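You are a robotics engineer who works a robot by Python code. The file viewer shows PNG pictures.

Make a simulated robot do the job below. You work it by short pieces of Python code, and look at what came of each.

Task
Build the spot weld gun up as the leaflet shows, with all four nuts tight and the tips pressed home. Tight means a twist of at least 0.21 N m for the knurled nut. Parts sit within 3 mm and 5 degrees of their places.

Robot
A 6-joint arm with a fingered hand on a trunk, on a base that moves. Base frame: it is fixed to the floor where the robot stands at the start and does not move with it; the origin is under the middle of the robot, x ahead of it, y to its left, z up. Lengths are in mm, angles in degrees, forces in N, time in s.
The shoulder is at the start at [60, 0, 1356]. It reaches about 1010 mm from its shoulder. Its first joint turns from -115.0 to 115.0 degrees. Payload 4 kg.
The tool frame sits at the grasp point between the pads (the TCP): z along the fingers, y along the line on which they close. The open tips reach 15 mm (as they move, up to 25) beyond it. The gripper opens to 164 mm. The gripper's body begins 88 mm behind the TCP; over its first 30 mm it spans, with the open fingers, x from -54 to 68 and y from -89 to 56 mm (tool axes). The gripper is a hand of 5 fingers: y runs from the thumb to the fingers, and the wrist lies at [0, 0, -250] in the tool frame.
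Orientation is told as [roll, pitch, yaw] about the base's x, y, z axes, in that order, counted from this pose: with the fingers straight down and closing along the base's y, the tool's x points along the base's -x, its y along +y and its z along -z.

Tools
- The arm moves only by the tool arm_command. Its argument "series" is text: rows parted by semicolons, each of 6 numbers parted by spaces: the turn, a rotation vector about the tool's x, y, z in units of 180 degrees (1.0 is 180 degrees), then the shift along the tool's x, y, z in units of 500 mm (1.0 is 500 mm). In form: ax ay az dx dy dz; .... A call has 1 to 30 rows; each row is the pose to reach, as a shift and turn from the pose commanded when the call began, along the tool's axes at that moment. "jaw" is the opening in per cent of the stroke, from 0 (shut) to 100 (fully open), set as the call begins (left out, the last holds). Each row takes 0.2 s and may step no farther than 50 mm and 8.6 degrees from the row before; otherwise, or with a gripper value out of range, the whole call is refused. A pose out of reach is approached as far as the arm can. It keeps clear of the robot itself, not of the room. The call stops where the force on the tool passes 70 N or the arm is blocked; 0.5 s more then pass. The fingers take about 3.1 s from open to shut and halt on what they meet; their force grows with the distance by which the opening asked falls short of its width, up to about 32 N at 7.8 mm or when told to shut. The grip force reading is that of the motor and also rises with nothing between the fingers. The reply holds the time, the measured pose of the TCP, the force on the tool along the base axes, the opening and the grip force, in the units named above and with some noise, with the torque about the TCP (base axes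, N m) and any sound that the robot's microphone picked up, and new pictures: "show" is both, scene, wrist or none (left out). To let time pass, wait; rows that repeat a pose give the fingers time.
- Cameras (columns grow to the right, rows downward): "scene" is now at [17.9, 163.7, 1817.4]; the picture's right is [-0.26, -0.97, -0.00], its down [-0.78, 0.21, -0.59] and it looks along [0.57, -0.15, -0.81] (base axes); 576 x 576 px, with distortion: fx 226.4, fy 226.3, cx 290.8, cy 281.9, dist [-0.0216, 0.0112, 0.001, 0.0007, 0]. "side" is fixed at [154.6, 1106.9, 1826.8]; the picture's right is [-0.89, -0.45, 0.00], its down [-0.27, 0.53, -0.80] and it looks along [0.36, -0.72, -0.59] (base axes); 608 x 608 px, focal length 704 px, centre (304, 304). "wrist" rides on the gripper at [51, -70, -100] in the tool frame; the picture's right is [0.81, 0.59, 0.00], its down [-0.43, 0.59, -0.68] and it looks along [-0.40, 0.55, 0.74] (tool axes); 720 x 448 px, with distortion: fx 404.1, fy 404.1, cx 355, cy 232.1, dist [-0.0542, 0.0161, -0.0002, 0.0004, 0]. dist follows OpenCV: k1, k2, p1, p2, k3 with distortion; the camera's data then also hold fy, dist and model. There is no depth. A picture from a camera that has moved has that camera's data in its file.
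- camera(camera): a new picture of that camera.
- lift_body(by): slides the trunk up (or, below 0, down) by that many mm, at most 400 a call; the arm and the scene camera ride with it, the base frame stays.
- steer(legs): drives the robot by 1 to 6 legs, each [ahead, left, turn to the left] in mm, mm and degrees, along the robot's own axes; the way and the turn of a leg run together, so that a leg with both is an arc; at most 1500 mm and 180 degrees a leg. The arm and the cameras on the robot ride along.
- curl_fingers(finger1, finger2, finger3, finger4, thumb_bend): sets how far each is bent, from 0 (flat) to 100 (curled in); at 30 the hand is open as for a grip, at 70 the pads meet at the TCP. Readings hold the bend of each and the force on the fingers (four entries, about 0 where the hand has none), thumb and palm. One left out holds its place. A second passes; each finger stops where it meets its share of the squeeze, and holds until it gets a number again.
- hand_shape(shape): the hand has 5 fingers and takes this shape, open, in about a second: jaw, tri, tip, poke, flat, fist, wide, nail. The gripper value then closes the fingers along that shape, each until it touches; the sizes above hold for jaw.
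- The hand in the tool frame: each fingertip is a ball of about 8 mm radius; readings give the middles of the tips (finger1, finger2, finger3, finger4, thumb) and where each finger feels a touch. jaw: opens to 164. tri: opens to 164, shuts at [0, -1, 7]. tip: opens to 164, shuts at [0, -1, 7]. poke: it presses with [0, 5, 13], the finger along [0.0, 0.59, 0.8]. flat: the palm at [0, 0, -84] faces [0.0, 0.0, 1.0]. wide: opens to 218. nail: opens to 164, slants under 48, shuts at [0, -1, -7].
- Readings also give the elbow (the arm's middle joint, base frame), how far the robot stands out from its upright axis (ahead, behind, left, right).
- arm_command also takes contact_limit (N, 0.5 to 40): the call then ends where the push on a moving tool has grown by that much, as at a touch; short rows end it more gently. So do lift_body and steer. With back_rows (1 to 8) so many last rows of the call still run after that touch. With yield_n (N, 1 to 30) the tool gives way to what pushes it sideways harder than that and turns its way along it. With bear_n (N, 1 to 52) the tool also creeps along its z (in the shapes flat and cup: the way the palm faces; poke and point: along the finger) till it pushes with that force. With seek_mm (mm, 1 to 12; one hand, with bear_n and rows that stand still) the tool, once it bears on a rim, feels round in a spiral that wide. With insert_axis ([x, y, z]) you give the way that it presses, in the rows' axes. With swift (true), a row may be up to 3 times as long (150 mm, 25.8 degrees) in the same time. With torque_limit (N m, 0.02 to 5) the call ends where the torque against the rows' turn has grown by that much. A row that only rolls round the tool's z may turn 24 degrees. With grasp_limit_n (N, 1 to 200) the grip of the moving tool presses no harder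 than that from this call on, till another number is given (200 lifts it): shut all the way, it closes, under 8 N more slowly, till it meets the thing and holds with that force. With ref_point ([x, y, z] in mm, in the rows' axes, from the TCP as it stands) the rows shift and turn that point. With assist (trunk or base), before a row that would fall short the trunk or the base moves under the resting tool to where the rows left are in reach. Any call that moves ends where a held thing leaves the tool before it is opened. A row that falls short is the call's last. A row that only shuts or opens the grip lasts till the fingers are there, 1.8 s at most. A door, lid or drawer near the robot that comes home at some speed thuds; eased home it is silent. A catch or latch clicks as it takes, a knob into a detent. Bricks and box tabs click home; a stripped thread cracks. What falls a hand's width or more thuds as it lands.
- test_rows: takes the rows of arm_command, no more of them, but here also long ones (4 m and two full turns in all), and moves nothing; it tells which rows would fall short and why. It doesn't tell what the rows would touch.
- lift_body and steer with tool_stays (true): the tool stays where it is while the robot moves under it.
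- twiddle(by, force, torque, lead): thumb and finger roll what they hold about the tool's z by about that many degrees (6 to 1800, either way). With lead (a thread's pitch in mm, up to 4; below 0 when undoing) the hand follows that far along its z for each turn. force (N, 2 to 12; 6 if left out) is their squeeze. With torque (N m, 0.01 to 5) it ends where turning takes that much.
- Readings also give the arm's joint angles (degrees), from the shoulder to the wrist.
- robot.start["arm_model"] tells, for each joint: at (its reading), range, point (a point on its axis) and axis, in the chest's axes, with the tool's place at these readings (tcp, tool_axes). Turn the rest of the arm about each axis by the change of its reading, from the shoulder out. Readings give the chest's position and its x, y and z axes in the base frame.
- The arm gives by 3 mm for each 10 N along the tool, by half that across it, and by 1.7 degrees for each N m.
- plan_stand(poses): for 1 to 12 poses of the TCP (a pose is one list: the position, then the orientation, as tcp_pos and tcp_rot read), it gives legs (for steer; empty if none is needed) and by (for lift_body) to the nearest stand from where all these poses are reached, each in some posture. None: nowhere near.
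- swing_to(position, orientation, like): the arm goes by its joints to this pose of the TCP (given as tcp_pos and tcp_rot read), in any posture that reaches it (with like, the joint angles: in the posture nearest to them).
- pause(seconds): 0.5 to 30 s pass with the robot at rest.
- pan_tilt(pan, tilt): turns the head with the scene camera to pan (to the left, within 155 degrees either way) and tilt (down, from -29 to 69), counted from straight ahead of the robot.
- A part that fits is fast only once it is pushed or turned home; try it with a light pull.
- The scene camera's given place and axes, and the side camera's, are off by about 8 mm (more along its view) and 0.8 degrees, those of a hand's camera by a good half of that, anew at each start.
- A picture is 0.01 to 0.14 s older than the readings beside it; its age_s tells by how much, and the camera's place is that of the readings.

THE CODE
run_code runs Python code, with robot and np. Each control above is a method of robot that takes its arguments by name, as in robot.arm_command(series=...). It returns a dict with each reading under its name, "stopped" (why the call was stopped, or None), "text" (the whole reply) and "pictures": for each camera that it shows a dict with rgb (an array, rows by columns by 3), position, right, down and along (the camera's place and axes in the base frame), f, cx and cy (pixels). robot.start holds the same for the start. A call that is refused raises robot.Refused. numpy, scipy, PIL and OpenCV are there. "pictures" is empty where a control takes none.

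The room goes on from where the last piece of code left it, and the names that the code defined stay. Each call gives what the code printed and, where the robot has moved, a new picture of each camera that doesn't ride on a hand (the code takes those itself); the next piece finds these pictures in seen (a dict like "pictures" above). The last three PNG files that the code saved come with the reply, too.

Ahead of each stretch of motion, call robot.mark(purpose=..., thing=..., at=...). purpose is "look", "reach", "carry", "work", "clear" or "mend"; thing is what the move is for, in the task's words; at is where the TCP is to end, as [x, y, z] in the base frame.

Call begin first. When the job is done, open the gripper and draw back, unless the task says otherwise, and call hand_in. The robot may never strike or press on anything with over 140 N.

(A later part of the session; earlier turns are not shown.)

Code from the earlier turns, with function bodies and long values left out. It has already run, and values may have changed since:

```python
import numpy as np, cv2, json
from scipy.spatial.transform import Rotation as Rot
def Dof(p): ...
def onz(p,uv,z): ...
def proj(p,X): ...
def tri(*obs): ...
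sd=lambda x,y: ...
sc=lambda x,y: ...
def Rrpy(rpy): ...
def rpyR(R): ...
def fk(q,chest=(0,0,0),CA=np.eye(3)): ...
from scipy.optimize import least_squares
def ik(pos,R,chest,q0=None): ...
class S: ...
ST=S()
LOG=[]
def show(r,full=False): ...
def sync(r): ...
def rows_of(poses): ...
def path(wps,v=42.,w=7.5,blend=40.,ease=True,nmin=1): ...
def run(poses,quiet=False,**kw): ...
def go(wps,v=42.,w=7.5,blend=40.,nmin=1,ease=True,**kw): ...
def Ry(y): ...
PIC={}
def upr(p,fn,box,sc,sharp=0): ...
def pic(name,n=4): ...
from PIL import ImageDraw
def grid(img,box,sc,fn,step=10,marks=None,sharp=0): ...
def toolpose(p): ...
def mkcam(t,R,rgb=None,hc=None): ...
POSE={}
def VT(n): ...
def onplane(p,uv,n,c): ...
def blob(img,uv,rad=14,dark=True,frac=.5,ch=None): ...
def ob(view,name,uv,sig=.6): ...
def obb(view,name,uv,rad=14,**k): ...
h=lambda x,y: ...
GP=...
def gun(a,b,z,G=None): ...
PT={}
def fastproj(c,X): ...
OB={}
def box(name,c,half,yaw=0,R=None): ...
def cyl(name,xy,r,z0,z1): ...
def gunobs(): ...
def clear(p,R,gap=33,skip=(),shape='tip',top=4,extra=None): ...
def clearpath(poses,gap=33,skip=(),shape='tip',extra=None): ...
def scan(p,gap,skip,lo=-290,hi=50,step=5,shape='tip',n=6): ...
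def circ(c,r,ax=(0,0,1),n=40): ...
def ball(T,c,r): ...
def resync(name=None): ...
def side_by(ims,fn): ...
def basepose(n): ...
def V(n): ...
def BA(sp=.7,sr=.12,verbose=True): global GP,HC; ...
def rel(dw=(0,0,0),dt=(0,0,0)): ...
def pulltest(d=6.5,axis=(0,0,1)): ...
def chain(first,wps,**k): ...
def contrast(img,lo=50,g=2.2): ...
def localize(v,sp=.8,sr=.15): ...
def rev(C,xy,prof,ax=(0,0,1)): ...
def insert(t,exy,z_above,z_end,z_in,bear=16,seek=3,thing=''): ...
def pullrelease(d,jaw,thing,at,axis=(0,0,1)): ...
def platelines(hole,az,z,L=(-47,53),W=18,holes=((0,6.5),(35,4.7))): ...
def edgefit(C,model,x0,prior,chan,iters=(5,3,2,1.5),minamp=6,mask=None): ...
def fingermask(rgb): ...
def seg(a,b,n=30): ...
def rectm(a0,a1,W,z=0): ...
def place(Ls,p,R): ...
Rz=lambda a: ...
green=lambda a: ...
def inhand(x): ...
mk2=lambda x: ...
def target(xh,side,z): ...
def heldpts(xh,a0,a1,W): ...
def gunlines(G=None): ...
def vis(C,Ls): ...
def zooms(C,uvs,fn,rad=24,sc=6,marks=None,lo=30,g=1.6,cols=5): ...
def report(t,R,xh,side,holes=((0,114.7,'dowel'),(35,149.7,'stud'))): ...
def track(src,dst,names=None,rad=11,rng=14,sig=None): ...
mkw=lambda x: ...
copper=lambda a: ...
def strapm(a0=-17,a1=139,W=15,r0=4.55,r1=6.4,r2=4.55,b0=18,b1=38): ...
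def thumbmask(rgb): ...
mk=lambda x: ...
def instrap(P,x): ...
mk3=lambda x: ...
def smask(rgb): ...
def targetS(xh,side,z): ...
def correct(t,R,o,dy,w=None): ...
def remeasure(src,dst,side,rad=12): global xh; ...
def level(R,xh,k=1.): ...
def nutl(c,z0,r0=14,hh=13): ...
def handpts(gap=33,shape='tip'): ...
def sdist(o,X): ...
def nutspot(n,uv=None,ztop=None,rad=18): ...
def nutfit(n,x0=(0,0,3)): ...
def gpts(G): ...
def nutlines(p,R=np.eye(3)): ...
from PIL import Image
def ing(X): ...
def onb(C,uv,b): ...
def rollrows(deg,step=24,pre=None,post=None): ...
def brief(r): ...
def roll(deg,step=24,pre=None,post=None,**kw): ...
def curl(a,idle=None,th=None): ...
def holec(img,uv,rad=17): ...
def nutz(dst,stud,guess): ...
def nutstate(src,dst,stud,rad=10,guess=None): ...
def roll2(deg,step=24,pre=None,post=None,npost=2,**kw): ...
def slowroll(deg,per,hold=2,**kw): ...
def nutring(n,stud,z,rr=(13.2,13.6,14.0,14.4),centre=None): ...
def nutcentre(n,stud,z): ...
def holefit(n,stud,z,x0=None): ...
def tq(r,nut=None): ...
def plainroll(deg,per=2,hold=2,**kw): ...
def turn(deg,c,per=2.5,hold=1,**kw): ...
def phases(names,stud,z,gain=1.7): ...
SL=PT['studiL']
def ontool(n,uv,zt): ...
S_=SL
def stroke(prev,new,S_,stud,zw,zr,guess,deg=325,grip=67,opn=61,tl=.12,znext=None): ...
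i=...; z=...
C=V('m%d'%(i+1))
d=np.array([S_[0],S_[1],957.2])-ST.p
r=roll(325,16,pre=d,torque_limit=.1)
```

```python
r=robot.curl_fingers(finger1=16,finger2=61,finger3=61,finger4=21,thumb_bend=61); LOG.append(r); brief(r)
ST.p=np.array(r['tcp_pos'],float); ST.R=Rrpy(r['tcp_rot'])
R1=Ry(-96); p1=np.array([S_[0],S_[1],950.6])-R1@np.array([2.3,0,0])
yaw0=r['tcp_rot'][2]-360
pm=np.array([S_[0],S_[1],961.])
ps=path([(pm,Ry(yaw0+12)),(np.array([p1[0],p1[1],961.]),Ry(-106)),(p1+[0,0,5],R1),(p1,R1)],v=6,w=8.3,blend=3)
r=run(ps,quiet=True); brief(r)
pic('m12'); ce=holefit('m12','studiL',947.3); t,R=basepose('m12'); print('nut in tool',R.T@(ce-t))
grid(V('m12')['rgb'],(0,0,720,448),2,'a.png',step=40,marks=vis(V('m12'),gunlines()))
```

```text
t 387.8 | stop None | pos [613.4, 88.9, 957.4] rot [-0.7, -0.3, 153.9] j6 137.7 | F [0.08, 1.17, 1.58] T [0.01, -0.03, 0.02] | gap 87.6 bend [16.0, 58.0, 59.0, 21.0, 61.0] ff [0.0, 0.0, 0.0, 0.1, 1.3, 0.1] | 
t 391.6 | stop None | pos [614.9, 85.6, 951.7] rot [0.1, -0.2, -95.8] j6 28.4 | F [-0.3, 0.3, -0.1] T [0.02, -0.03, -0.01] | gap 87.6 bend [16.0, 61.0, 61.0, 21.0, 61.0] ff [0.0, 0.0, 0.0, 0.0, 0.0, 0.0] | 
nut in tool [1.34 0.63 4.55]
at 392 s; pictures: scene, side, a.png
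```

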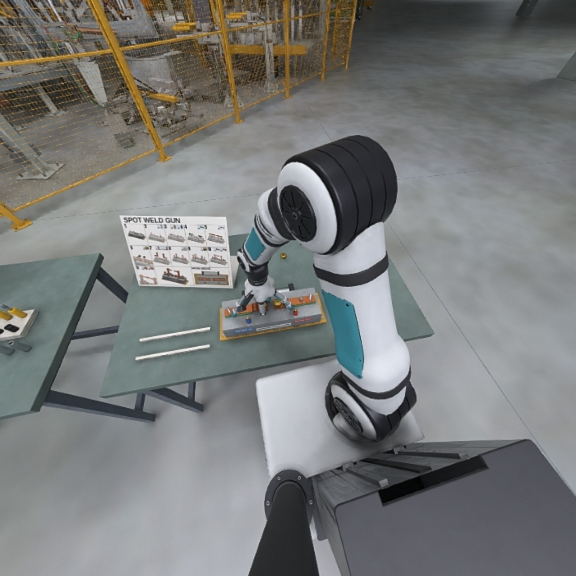

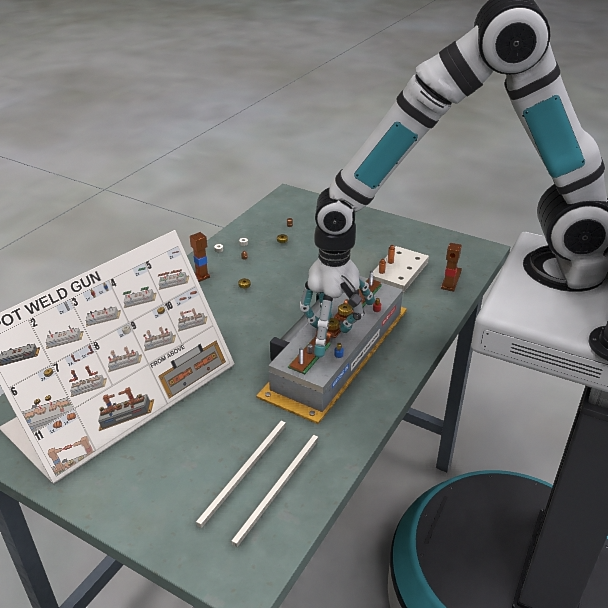

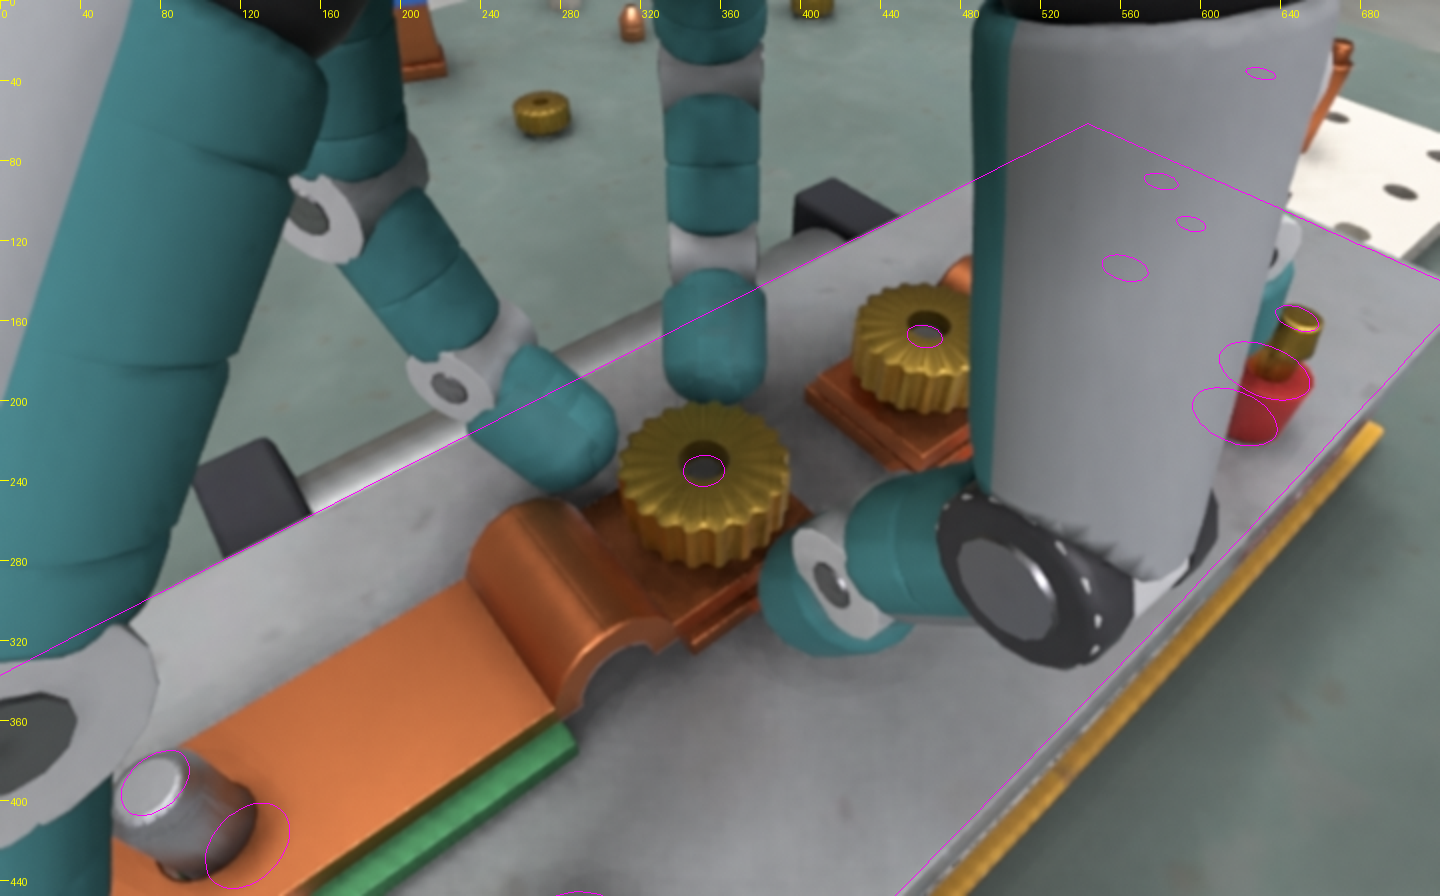

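```python
r=run([(rel(dt=(-.7,.4,1.6)),ST.R)]*7,jaw=0,grasp_limit_n=200,quiet=True); brief(r)
r=robot.curl_fingers(finger1=16,finger4=21); LOG.append(r); ST.r=r; brief(r); print(r['fingertips'],r['gripper_force'],tq(r))
pic('m13'); ce=holefit('m13','studiL',947.3); t,R=basepose('m13'); cN=R.T@(ce-t); print('nut in tool',cN)
if r['finger forces'][4]>22 and max(r['finger forces'][0],r['finger forces'][3])<.5:
    r=turn(26,(2,0),per=3); pic('m14'); phases(['m12','m13','m14'],'studiL',947.3)
    grid(V('m14')['rgb'],(240,130,480,350),4,'b.png',step=20)
```

```text
t 393.5 | stop None | pos [617.5, 85.7, 949.1] rot [0.5, -0.4, -96.0] j6 29.2 | F [1.98, 4.62, -0.03] T [-0.17, -0.24, 0.01] | gap 23.6 bend [20.0, 65.0, 64.0, 25.0, 64.0] ff [0.0, 17.0, 19.5, 0.1, 29.2, 0.0] | 
t 394.4 | stop None | pos [617.5, 85.8, 949.1] rot [0.5, -0.4, -96.0] j6 29.2 | F [1.29, 4.0, 0.19] T [-0.19, -0.23, 0.01] | gap 88.5 bend [16.0, 65.0, 64.0, 21.0, 64.0] ff [0.0, 16.7, 20.1, 0.0, 29.3, 0.0] | 
[[101.6, -33.3, -2.6], [11.9, 15.2, 5.5], [-10.5, 16.8, 8.5], [-96.1, -30.3, 1.3], [-0.6, -18.4, 6.7]] 33.1 0.017906673735628736
nut in tool [ 1.62 -1.36  1.63]
t 396.7 | stop None | pos [614.2, 82.0, 949.4] rot [0.4, -0.1, -121.8] j6 54.9 | F [-1.5, -4.8, 0.6] T [-0.03, -0.09, 0.17] | gap 88.4 bend [16.0, 64.0, 68.0, 21.0, 64.0] ff [0.1, 20.4, 19.1, 0.0, 30.8, 0.0] | 
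   torque on nut 0.171 [[16.7, 11.8, 5.1], [-4.3, 14.0, 5.6]] [-0.3, -18.5, 5.0]
at 397 s; pictures: scene, side, a.png, b.png
```

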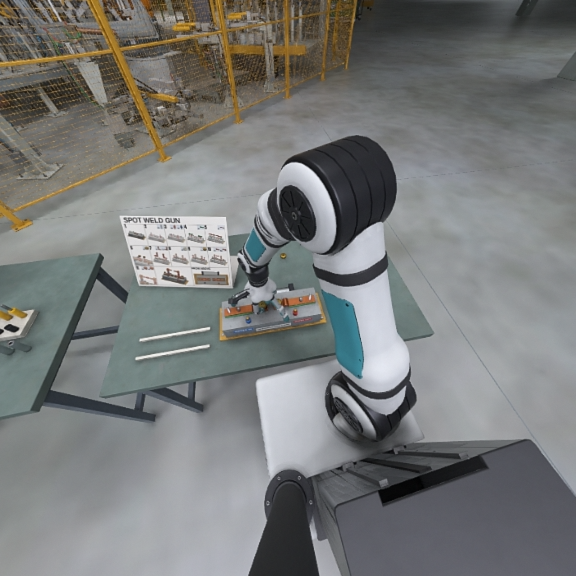

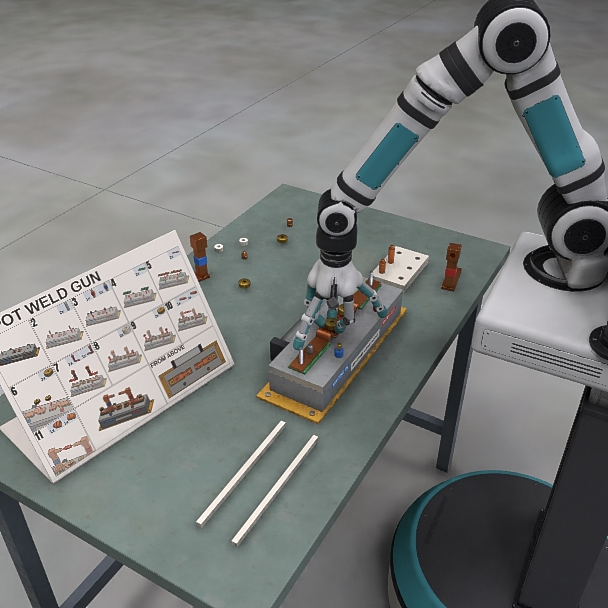

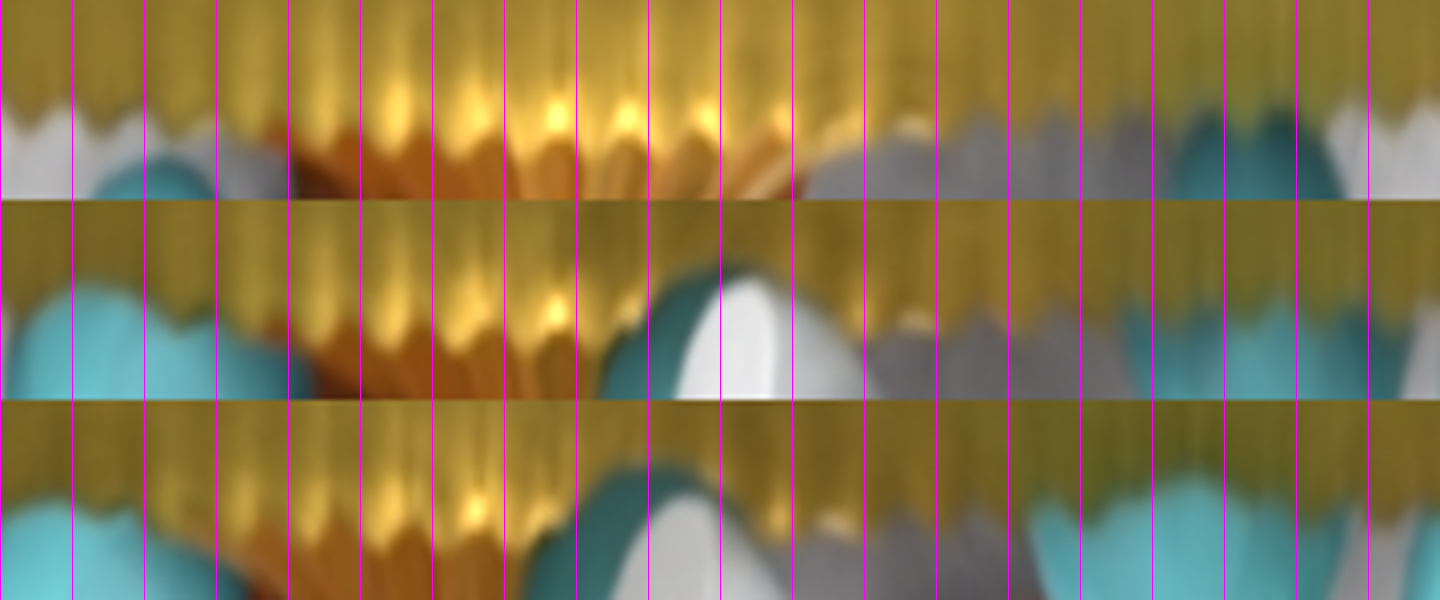

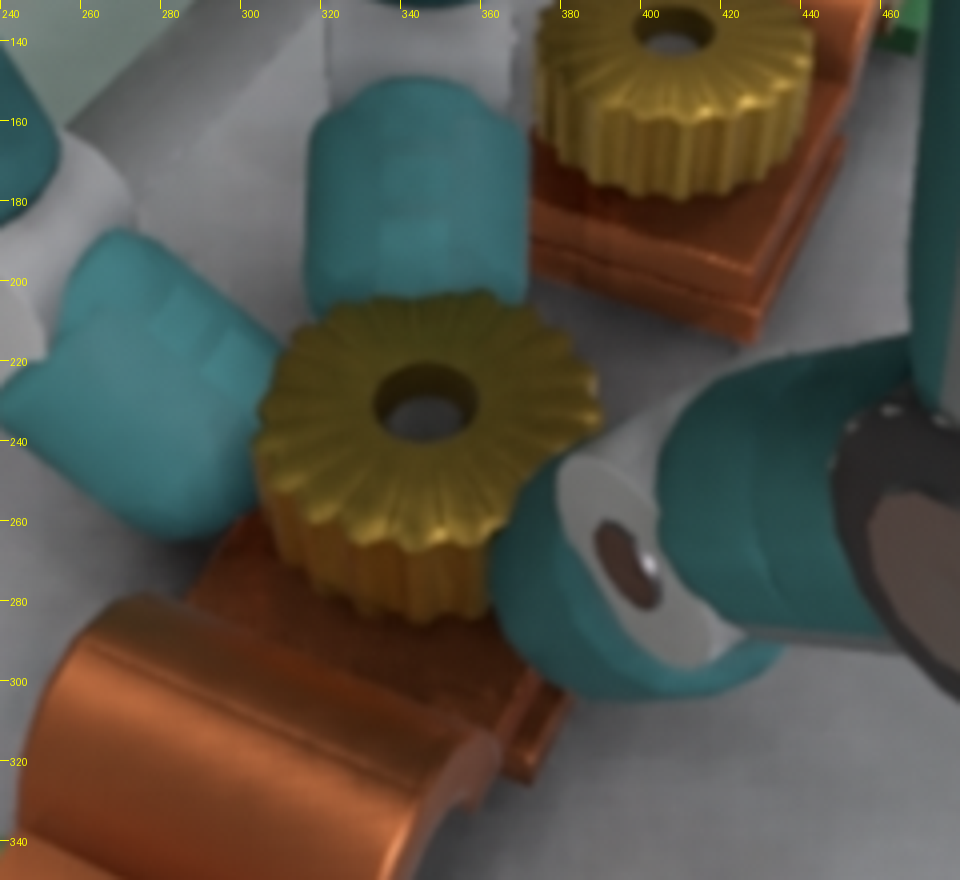

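```python
r=turn(12,(2.5,0),per=3); pic('m15'); phases(['m13','m14','m15'],'studiL',947.3)
grid(V('m15')['rgb'],(240,130,480,350),4,'b.png',step=20)
```

```text
t 397.9 | stop None | pos [613.4, 84.0, 949.0] rot [-0.1, 0.1, -133.6] j6 65.9 | F [-2.5, -2.4, -0.1] T [0.04, -0.09, 0.23] | gap 88.4 bend [16.0, 64.0, 68.0, 21.0, 64.0] ff [0.0, 22.2, 17.1, 0.1, 32.2, 0.0] | 
   torque on nut 0.228 [[18.2, 12.3, 6.1], [-5.2, 13.7, 3.5]] [-0.3, -18.5, 5.0]
at 398 s; pictures: scene, side, a.png, b.png
```

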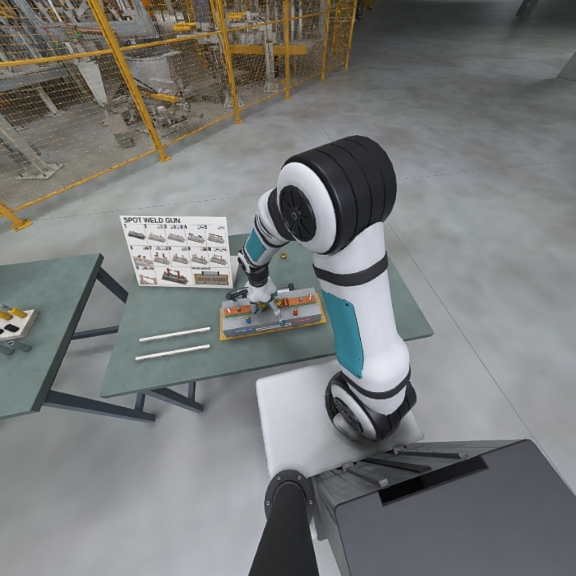

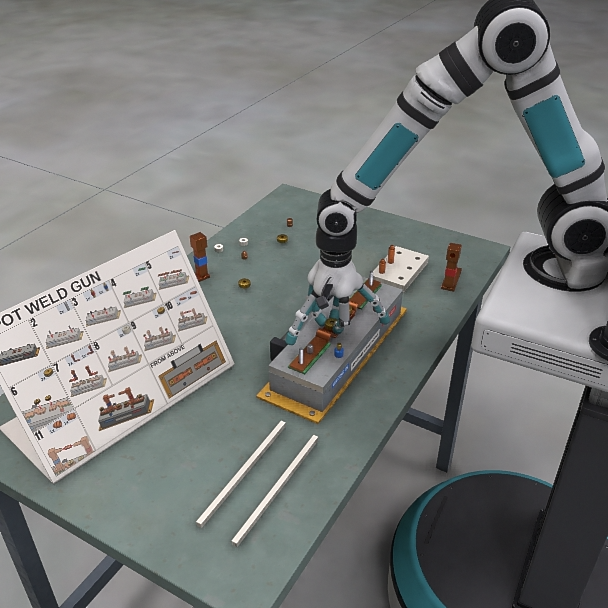

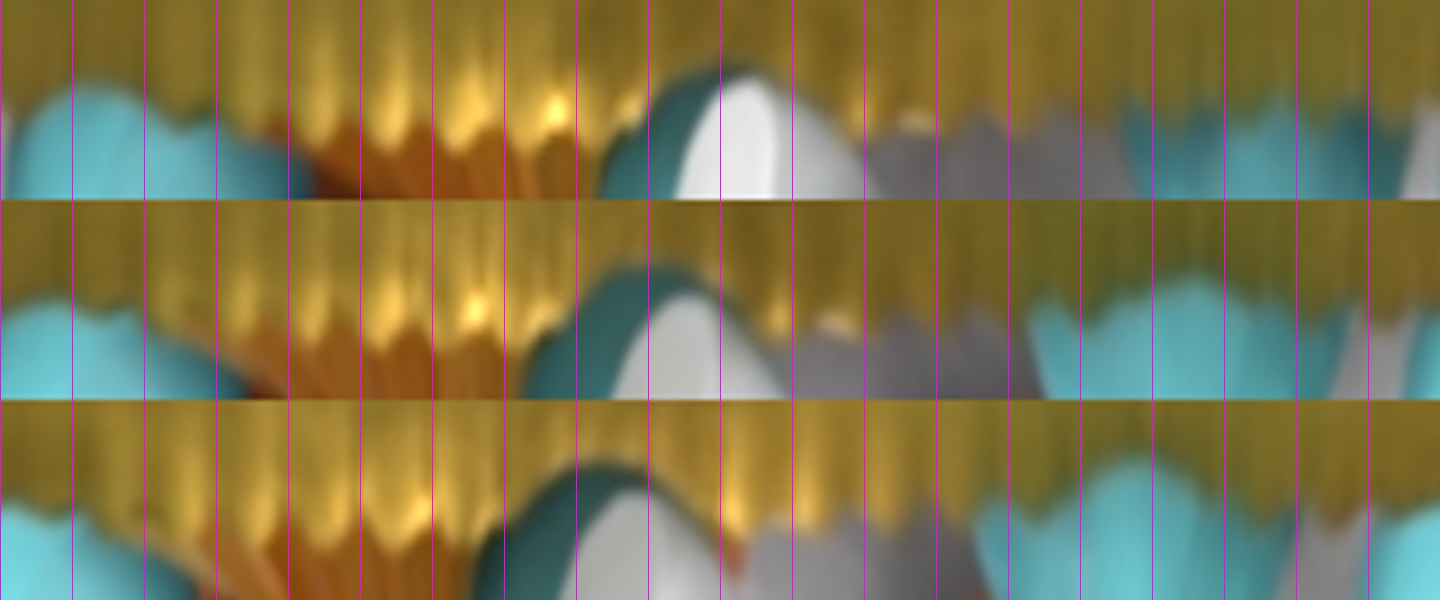

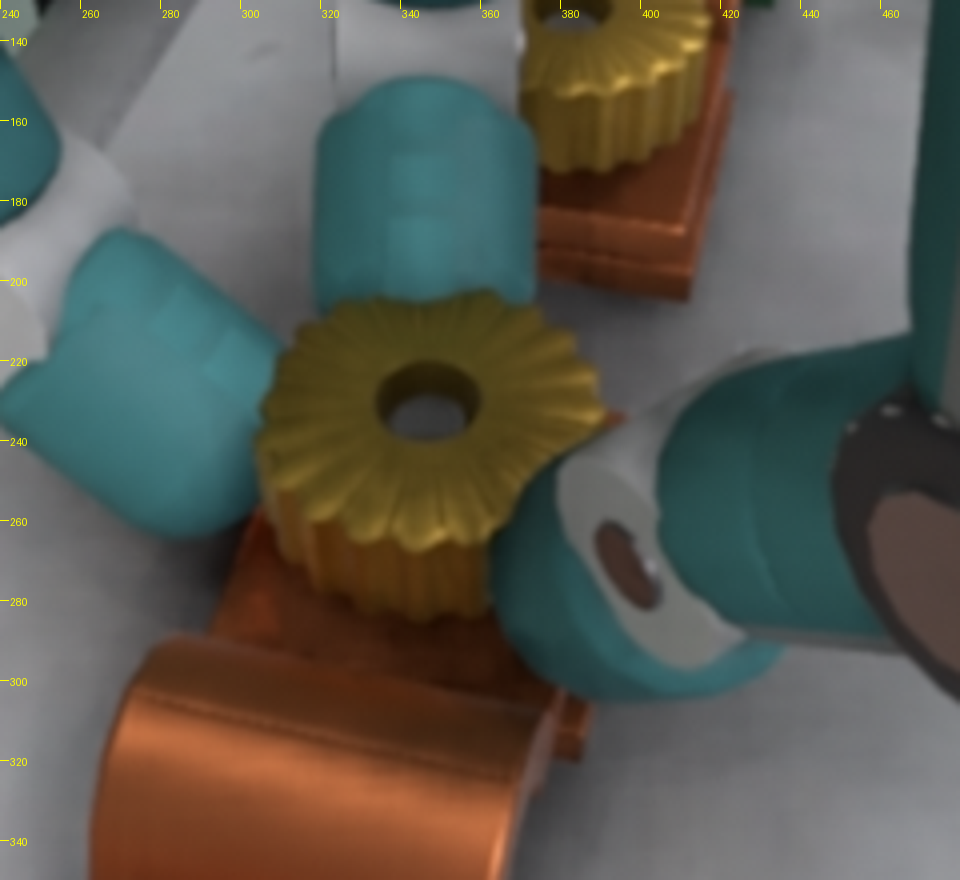

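```python
r=turn(8,(2.5,0),per=2.7); pic('m16'); phases(['m14','m15','m16'],'studiL',947.3)
grid(V('m16')['rgb'],(240,130,480,350),4,'b.png',step=20); print(r['touch'])
```

```text
t 398.8 | stop None | pos [612.4, 82.9, 949.1] rot [0.3, -0.3, -141.4] j6 74.5 | F [-2.0, -6.2, -0.2] T [0.0, -0.08, 0.29] | gap 88.4 bend [16.0, 64.0, 68.0, 21.0, 64.0] ff [0.1, 21.2, 17.2, 0.0, 33.5, 0.1] | 
   torque on nut 0.304 [[18.0, 13.5, 5.0], [-4.7, 15.6, 4.7]] [-0.3, -18.5, 5.0]
[None, [14.9, 8.8, 6.8], [-2.2, 10.5, 4.6], None, [1.0, -14.4, 5.6]]
at 399 s; pictures: scene, side, a.png, b.png
```

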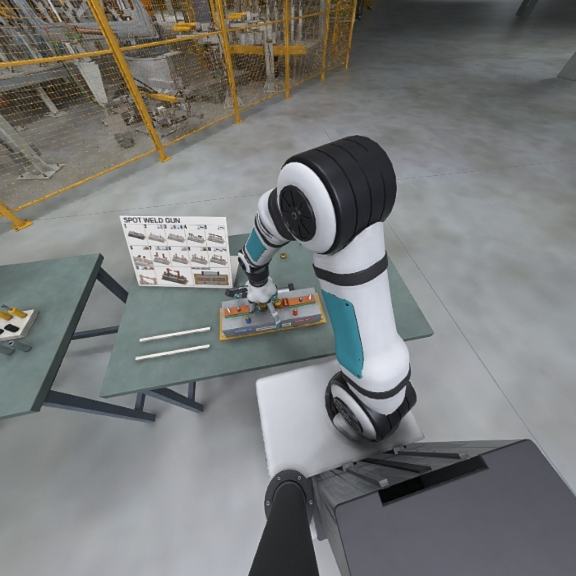

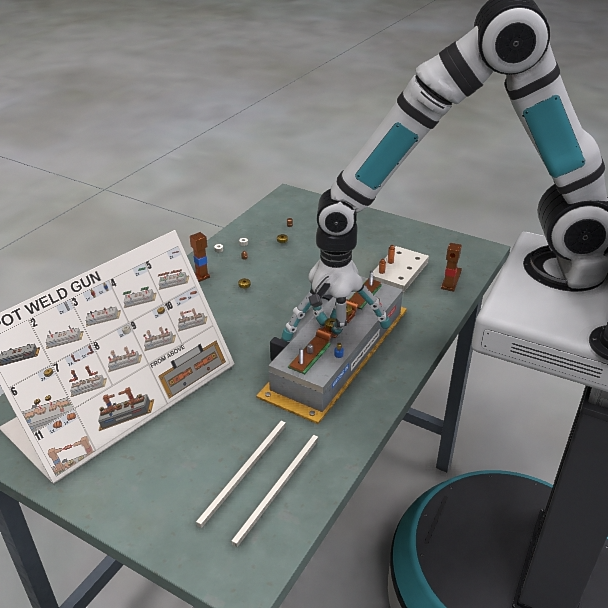

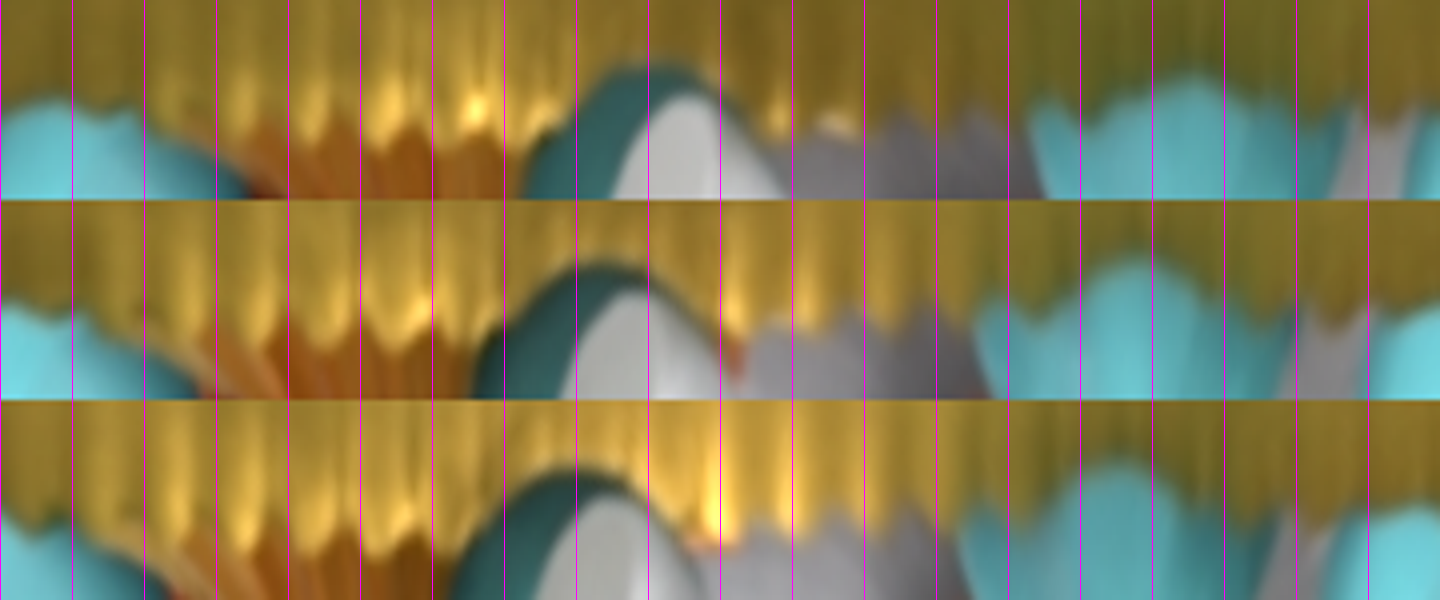

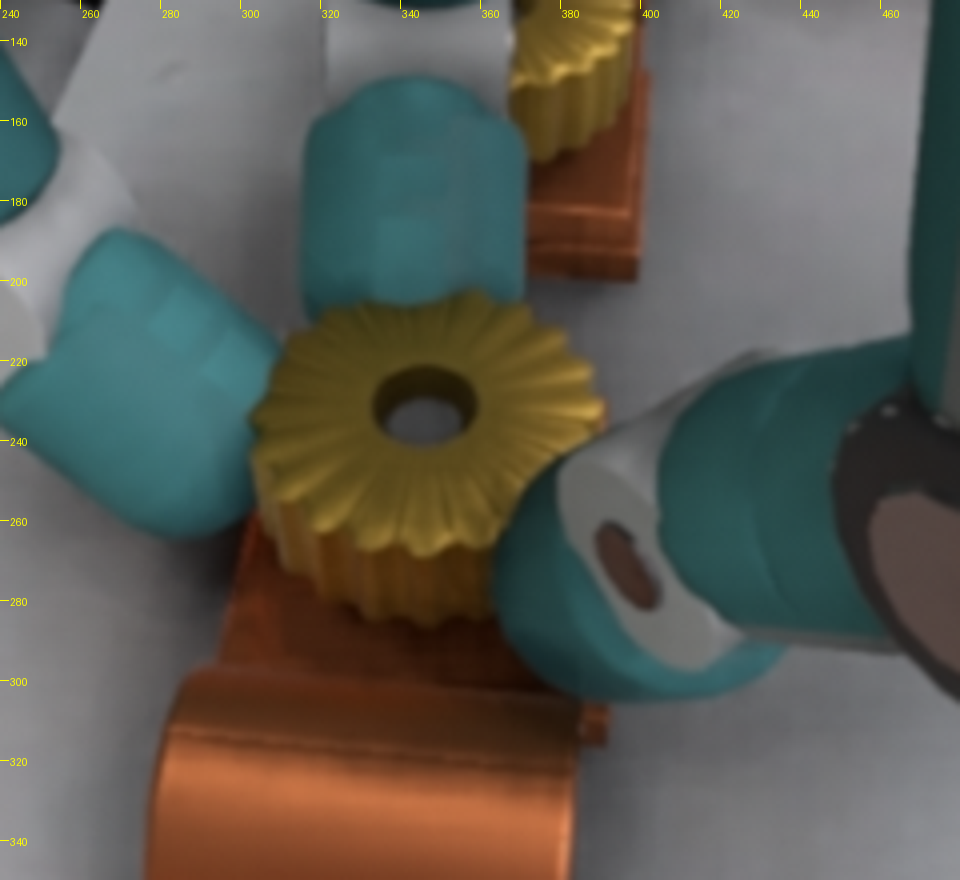

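```python
cyl('nutiL',gun(28,0,0),14.6,GP['z']+10,GP['z']+24.5); OB.pop('nutB',None)
PT['nutLtop']=np.array([PT['studiL'][0],PT['studiL'][1],947.2])
def views_of(X,maxd=600):
    out=[]
    for n in PIC:
        try: C=V(n)
        except Exception as e: continue
        if C['rgb'].shape[0]!=448: continue
        Y=(np.array(X)-C['position'])@np.array([C['right'],C['down'],C['along']]).T
        if Y[2]>30 and abs(Y[0]/Y[2])<.9 and abs(Y[1]/Y[2])<.58 and Y[2]<maxd: out.append((round(Y[2]),n,fastproj(C,np.array([X],float))[0].round().tolist(),n in POSE))
    return sorted(out)
print(list(PIC)); print(views_of([472,-279,915])); print(views_of([1030,-45,915],700))
```

```text
['a1', 'a2', 'a3', 'b1', 'b2', 'w0', 'c1', 'c2', 'c3', 'c4', 'c5', 'c6', 'c7', 'd1', 'd2', 'd3', 'd4', 'd5', 'e1', 'e2', 'e3', 'e4', 'e5', 'f1', 'f2', 'f3', 'f4', 'g1', 'g2', 'g3', 'g4', 'g5', 'g6', 'g7', 'g8', 'g9', 'g10', 'h1', 'h2', 'h3', 'h4', 'h5', 'h6', 'h7', 'i1', 'i2', 'i3', 'i4', 'i5', 'i6', 'i7', 'i8', 'i9', 'i10', 'j1', 'j2', 'j3', 'j4', 'j5', 'j6', 'j7', 'j8', 'k1', 'k2', 'k3', 'k4', 'k5', 'k6', 'k7', 'k8', 'k9', 'k10', 'k11', 'k12', 'k13', 'k14', 'k15', 'k16', 'k17', 'k18', 'k19', 'k20', 'k21', 'k22', 'k23', 'k24', 'm1', 'm2', 'm3', 'm4', 'm5', 'm6', 'm7', 'm8', 'm9', 'm10', 'm11', 'm12', 'm13', 'm14', 'm15', 'm16']
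[(284, 'e5', [617.0, 38.0], False), (306, 'b2', [670.0, 176.0], True), (311, 'e4', [597.0, 83.0], True), (313, 'k8', [37.0, 56.0], True), (345, 'w0', [457.0, 146.0], True), (350, 'm14', [660.0, 11.0], False), (365, 'm11', [83.0, 13.0], False), (383, 'm15', [570.0, -12.0], False), (396, 'k13', [416.0, -1.0], False), (432, 'f3', [556.0, -5.0], True)]
[(352, 'c6', [18.0, 14.0], False), (352, 'c7', [18.0, 13.0], False), (355, 'c5', [20.0, 17.0], False), (373, 'c4', [38.0, 44.0], True), (379, 'g8', [75.0, 11.0], True), (380, 'k19', [78.0, -0.0], False), (388, 'g7', [81.0, 23.0], True), (391, 'g5', [84.0, 31.0], True), (391, 'g6', [85.0, 30.0], True), (399, 'k18', [127.0, -10.0], False), (455, 'b2', [84.0, 52.0], True), (528, 'a3', [615.0, 56.0], False), (581, 'b1', [348.0, 0.0], True), (635, 'a2', [577.0, 145.0], False)]
at 399 s; pictures: none, as the robot has not moved
```

```python
def crops(lst,X,half=90,sc=4,fn='a.png',marks=None,cols=3,hh=None):
    hh=hh or half; ims=[]
    for n in lst:
        C=V(n); u=fastproj(C,np.array([X],float))[0]; b=(int(u[0])-half,int(u[1])-hh,int(u[0])+half,int(u[1])+hh)
        im=grid(C['rgb'],b,sc,None,step=20,marks=vis(C,marks) if marks else None); ImageDraw.Draw(im).text((5,im.height-14),n,fill=(255,0,0)); ims.append(im)
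    w,h_=ims[0].size; rows=-(-len(ims)//cols); W=Image.new('RGB',(w*min(cols,len(ims)),h_*rows))
    for i,im in enumerate(ims): W.paste(im,(w*(i%cols),h_*(i//cols)))
    W.save(fn)
crops(['b2','e4','w0'],[476,-295,905],half=75,hh=100,sc=4,fn='a.png')
crops(['b2','a2','a3'],[1030,-25,905],half=65,hh=65,sc=5,fn='b.png')
```

```text
at 399 s; pictures: a.png, b.png
```

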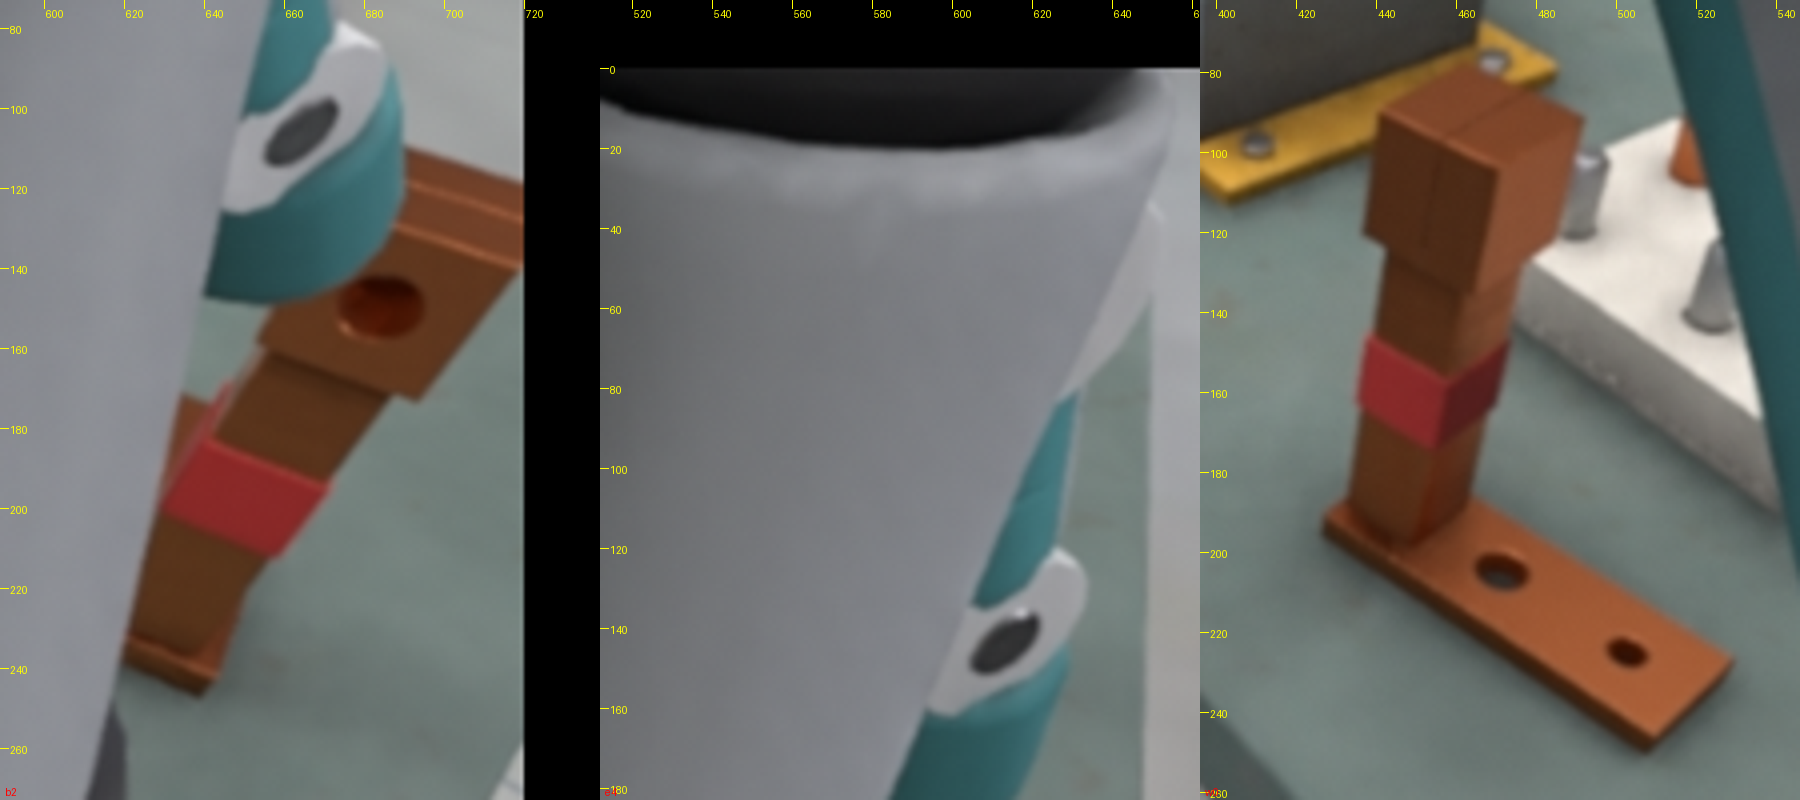

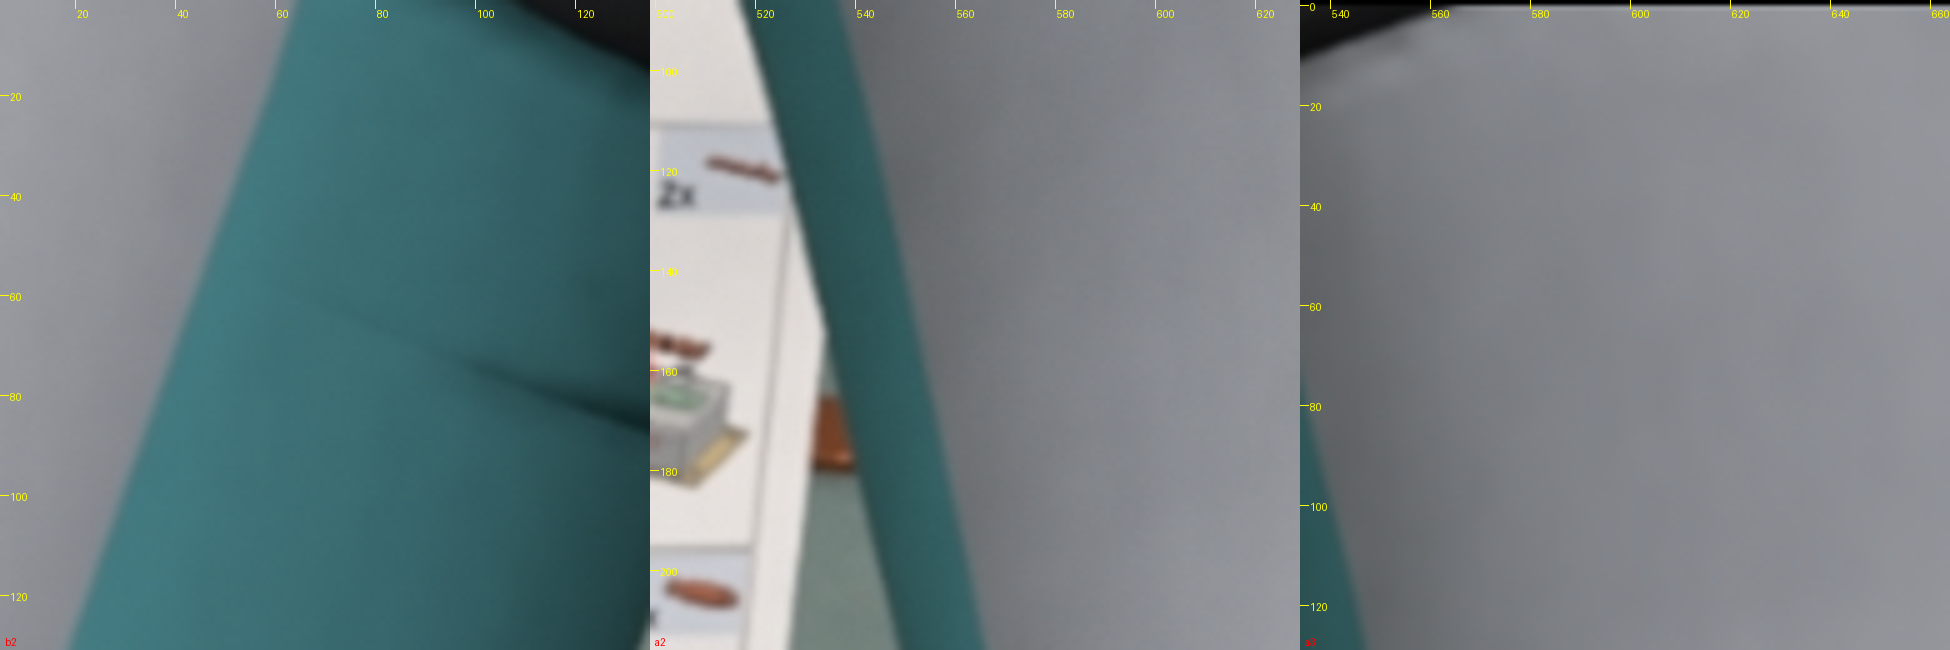

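```python
names=['x','y','phi','zt','ft','u0','u1','w','up','sp','hu','hv','ztop','zhb','zh','zb0','zb1','sb']
x0=np.array([479.6,-303.1,-83.6,850.5,7,40,55,15,27,10,14,14,119,88,104,38,58,11.])
def armpt(P,u,v,z):
    a=np.radians(P['phi']); return np.array([P['x']+u*np.cos(a)-v*np.sin(a),P['y']+u*np.sin(a)+v*np.cos(a),P['zt']+z])
def armobs(P):
    up,hu,hv=-P['up'],P['hu'],P['hv']
    return [('w0',(up-hu,-hv,P['ztop']),(441,90.2)),('w0',(up+hu,-hv,P['ztop']),(470.5,104)),('w0',(up+hu,hv,P['ztop']),(492.2,91.2)),('w0',(up-hu,hv,P['ztop']),(463,78.5)),
     ('w0',(up-hu,-hv,P['zhb']),(436.8,120.5)),('w0',(up+hu,-hv,P['zhb']),(465,135.8)),('w0',(up+hu,hv,P['zhb']),(486,122.5)),
     ('w0',(-P['u0'],-P['w'],P['ft']),(427,190.5)),('w0',(P['u1'],-P['w'],P['ft']),(508.5,246.5)),('w0',(P['u1'],P['w'],P['ft']),(529.8,226.8)),('w0',(-P['u0'],-P['w'],0),(426.5,194.5)),('w0',(P['u1'],-P['w'],0),(507.5,250.8)),
     ('w0',(0,0,P['ft']),(471.5,204.8)),('w0',(35,0,P['ft']),(502.8,225)),
     ('w0',(up+P['sb'],-P['sb'],P['zb1']),(457.8,156.8)),('w0',(up+P['sb'],-P['sb'],P['zb0']),(455.2,174.2)),('w0',(up-P['sb'],-P['sb'],P['zb1']),(438,146)),('w0',(up+P['sb'],P['sb'],P['zb1']),(473.5,147.5)),
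     ('w0',(up-P['sp'],-P['sp'],P['ft']),(432.8,188.5)),('w0',(up+P['sp'],-P['sp'],P['ft']),(450.5,198.5)),('w0',(up+P['sp'],P['sp'],P['ft']),(463.5,187)),
     ('b2',(up-hu,hv,P['zhb']),(653.2,158.8)),('b2',(up-hu,-hv,P['zhb']),(693.2,173.8)),('b2',(up-hu,-hv,P['ztop']),(719.2,139.8)),('b2',(up-hu,0,P['zh']),(684.2,149.8)),
     ('b2',(-P['u0'],-P['w'],P['ft']),(642.8,242.5)),('b2',(-P['u0'],-P['w'],0),(639.8,247.2)),('b2',(up-P['sb'],-P['sb'],P['zb1']),(671.5,194)),('b2',(up-P['sb'],P['sb'],P['zb1']),(640.5,182.2))]
CV={n:V(n) for n in('w0','b2')}
def f(x):
    P=dict(zip(names,x)); return np.r_[np.concatenate([fastproj(CV[n],armpt(P,*q)[None])[0]-uv for n,q,uv in armobs(P)]),(x[3]-850.5)/.5]
s=least_squares(f,x0,loss='soft_l1'); AR=dict(zip(names,s.x.round(1))); print(AR); print(f(s.x)[:-1].reshape(-1,2).round(1).tolist())
```

```text
{'x': np.float64(479.9), 'y': np.float64(-303.3), 'phi': np.float64(-83.8), 'zt': np.float64(850.7), 'ft': np.float64(6.9), 'u0': np.float64(41.7), 'u1': np.float64(52.6), 'w': np.float64(16.0), 'up': np.float64(28.9), 'sp': np.float64(10.3), 'hu': np.float64(14.5), 'hv': np.float64(13.8), 'ztop': np.float64(113.1), 'zhb': np.float64(84.2), 'zh': np.float64(98.6), 'zb0': np.float64(39.9), 'zb1': np.float64(58.8), 'sb': np.float64(11.1)}
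[[0.2, -0.6], [0.6, 0.4], [0.3, 0.4], [-0.1, -0.6], [-0.0, 0.3], [-0.5, 0.3], [-1.1, 0.3], [-0.2, -0.5], [0.9, -0.6], [-0.2, 0.0], [-0.5, 0.6], [-0.2, 0.1], [0.0, -0.2], [0.1, 0.1], [0.3, 0.6], [-0.5, -0.1], [0.3, -0.4], [0.3, -0.9], [-0.2, 0.1], [-1.4, 1.1], [-0.9, 2.4], [-0.5, -0.8], [0.2, -0.6], [-0.4, 0.2], [-0.3, -0.2], [0.8, -0.5], [-0.2, -0.1], [-0.5, 0.4], [0.4, 0.2]]
at 399 s; pictures: none, as the robot has not moved
```

```python
AR.update(ft=6.8,u0=42,u1=53,up=29,sp=10,hu=14.2,hv=14,ztop=113,zhb=84.5,zh=99)
def boxl(c,h,n=14):
    c=np.array(c,float);L=[]
    for ax in range(3):
        o=[i for i in range(3) if i!=ax]
        for s1 in(-1,1):
            for s2 in(-1,1):
                a=c.copy();a[o[0]]+=s1*h[o[0]];a[o[1]]+=s2*h[o[1]];b=a.copy();a[ax]-=h[ax];b[ax]+=h[ax];L.append(np.linspace(a,b,n))
    return L
def armlines():
    P=AR;up=-P['up']
    L=boxl(((P['u1']-P['u0'])/2,0,P['ft']/2),((P['u1']+P['u0'])/2,16,P['ft']/2))+boxl((up,0,(P['ft']+P['zhb'])/2),(10,10,(P['zhb']-P['ft'])/2))+boxl((up,0,(P['ztop']+P['zhb'])/2),(P['hu'],P['hv'],(P['ztop']-P['zhb'])/2))+boxl((up,0,49.3),(11,11,9.5))
    L+=[circ((0,0,P['ft']),6.4),circ((35,0,P['ft']),4.6)]
    th=np.linspace(0,2*np.pi,30); L.append(np.c_[np.full(30,up-P['hu']),6.3*np.cos(th),P['zh']+6.3*np.sin(th)])
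    return L
def armw(O,phi,tilt=(0,0)): 
    R=Rz(phi)@Rot.from_rotvec(np.radians([tilt[0],tilt[1],0])).as_matrix(); return [np.array(O)+l@R.T for l in armlines()]
print(Rz(90))
ims=[]
for az in (180,90):
    # arm frame -> tool frame: u along tool azimuth az, z up = -tool z
    u=np.array([np.cos(np.radians(az)),np.sin(np.radians(az)),0]); z=np.array([0,0,-1.]); M=np.c_[u,np.cross(z,u),z]
    O=np.array([0,-1,6+97.])+u*29
    ims.append(grid(VT('m12')['rgb'],(160,100,600,448),2,None,step=40,marks=vis(VT('m12'),[O+l@M.T for l in armlines()])))
W=Image.new('RGB',(1760,696)); W.paste(ims[0],(0,0)); W.paste(ims[1],(880,0)); W.save('a.png')
ch=np.array(ST.r['chest position']); pA=armpt(AR,-29,0,103); print(pA)
for y in (-83.8,-173.8):
    print(y,ik(pA,Ry(y),ch,np.array(ST.r['joint angles'])),ik(pA+[0,0,130],Ry(y),ch,np.array(ST.r['joint angles'])))
```

```text
[[ 0. -1.  0.]
 [ 1.  0.  0.]
 [ 0.  0.  1.]]
[ 476.77 -274.47  953.7 ]
-83.8 (array([ 38.27,  10.56,   0.  , 142.35,   0.02,  27.14, -44.49]), True) (array([ 38.27,  -8.7 ,   0.  , 138.21,   0.01,  50.54, -44.48]), True)
-173.8 (array([ 38.26,  10.56,   0.  , 142.36,   0.02,  27.13,  45.52]), True) (array([ 38.26,  -8.7 ,   0.  , 138.21,   0.01,  50.54,  45.53]), True)
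at 399 s; pictures: a.png
```

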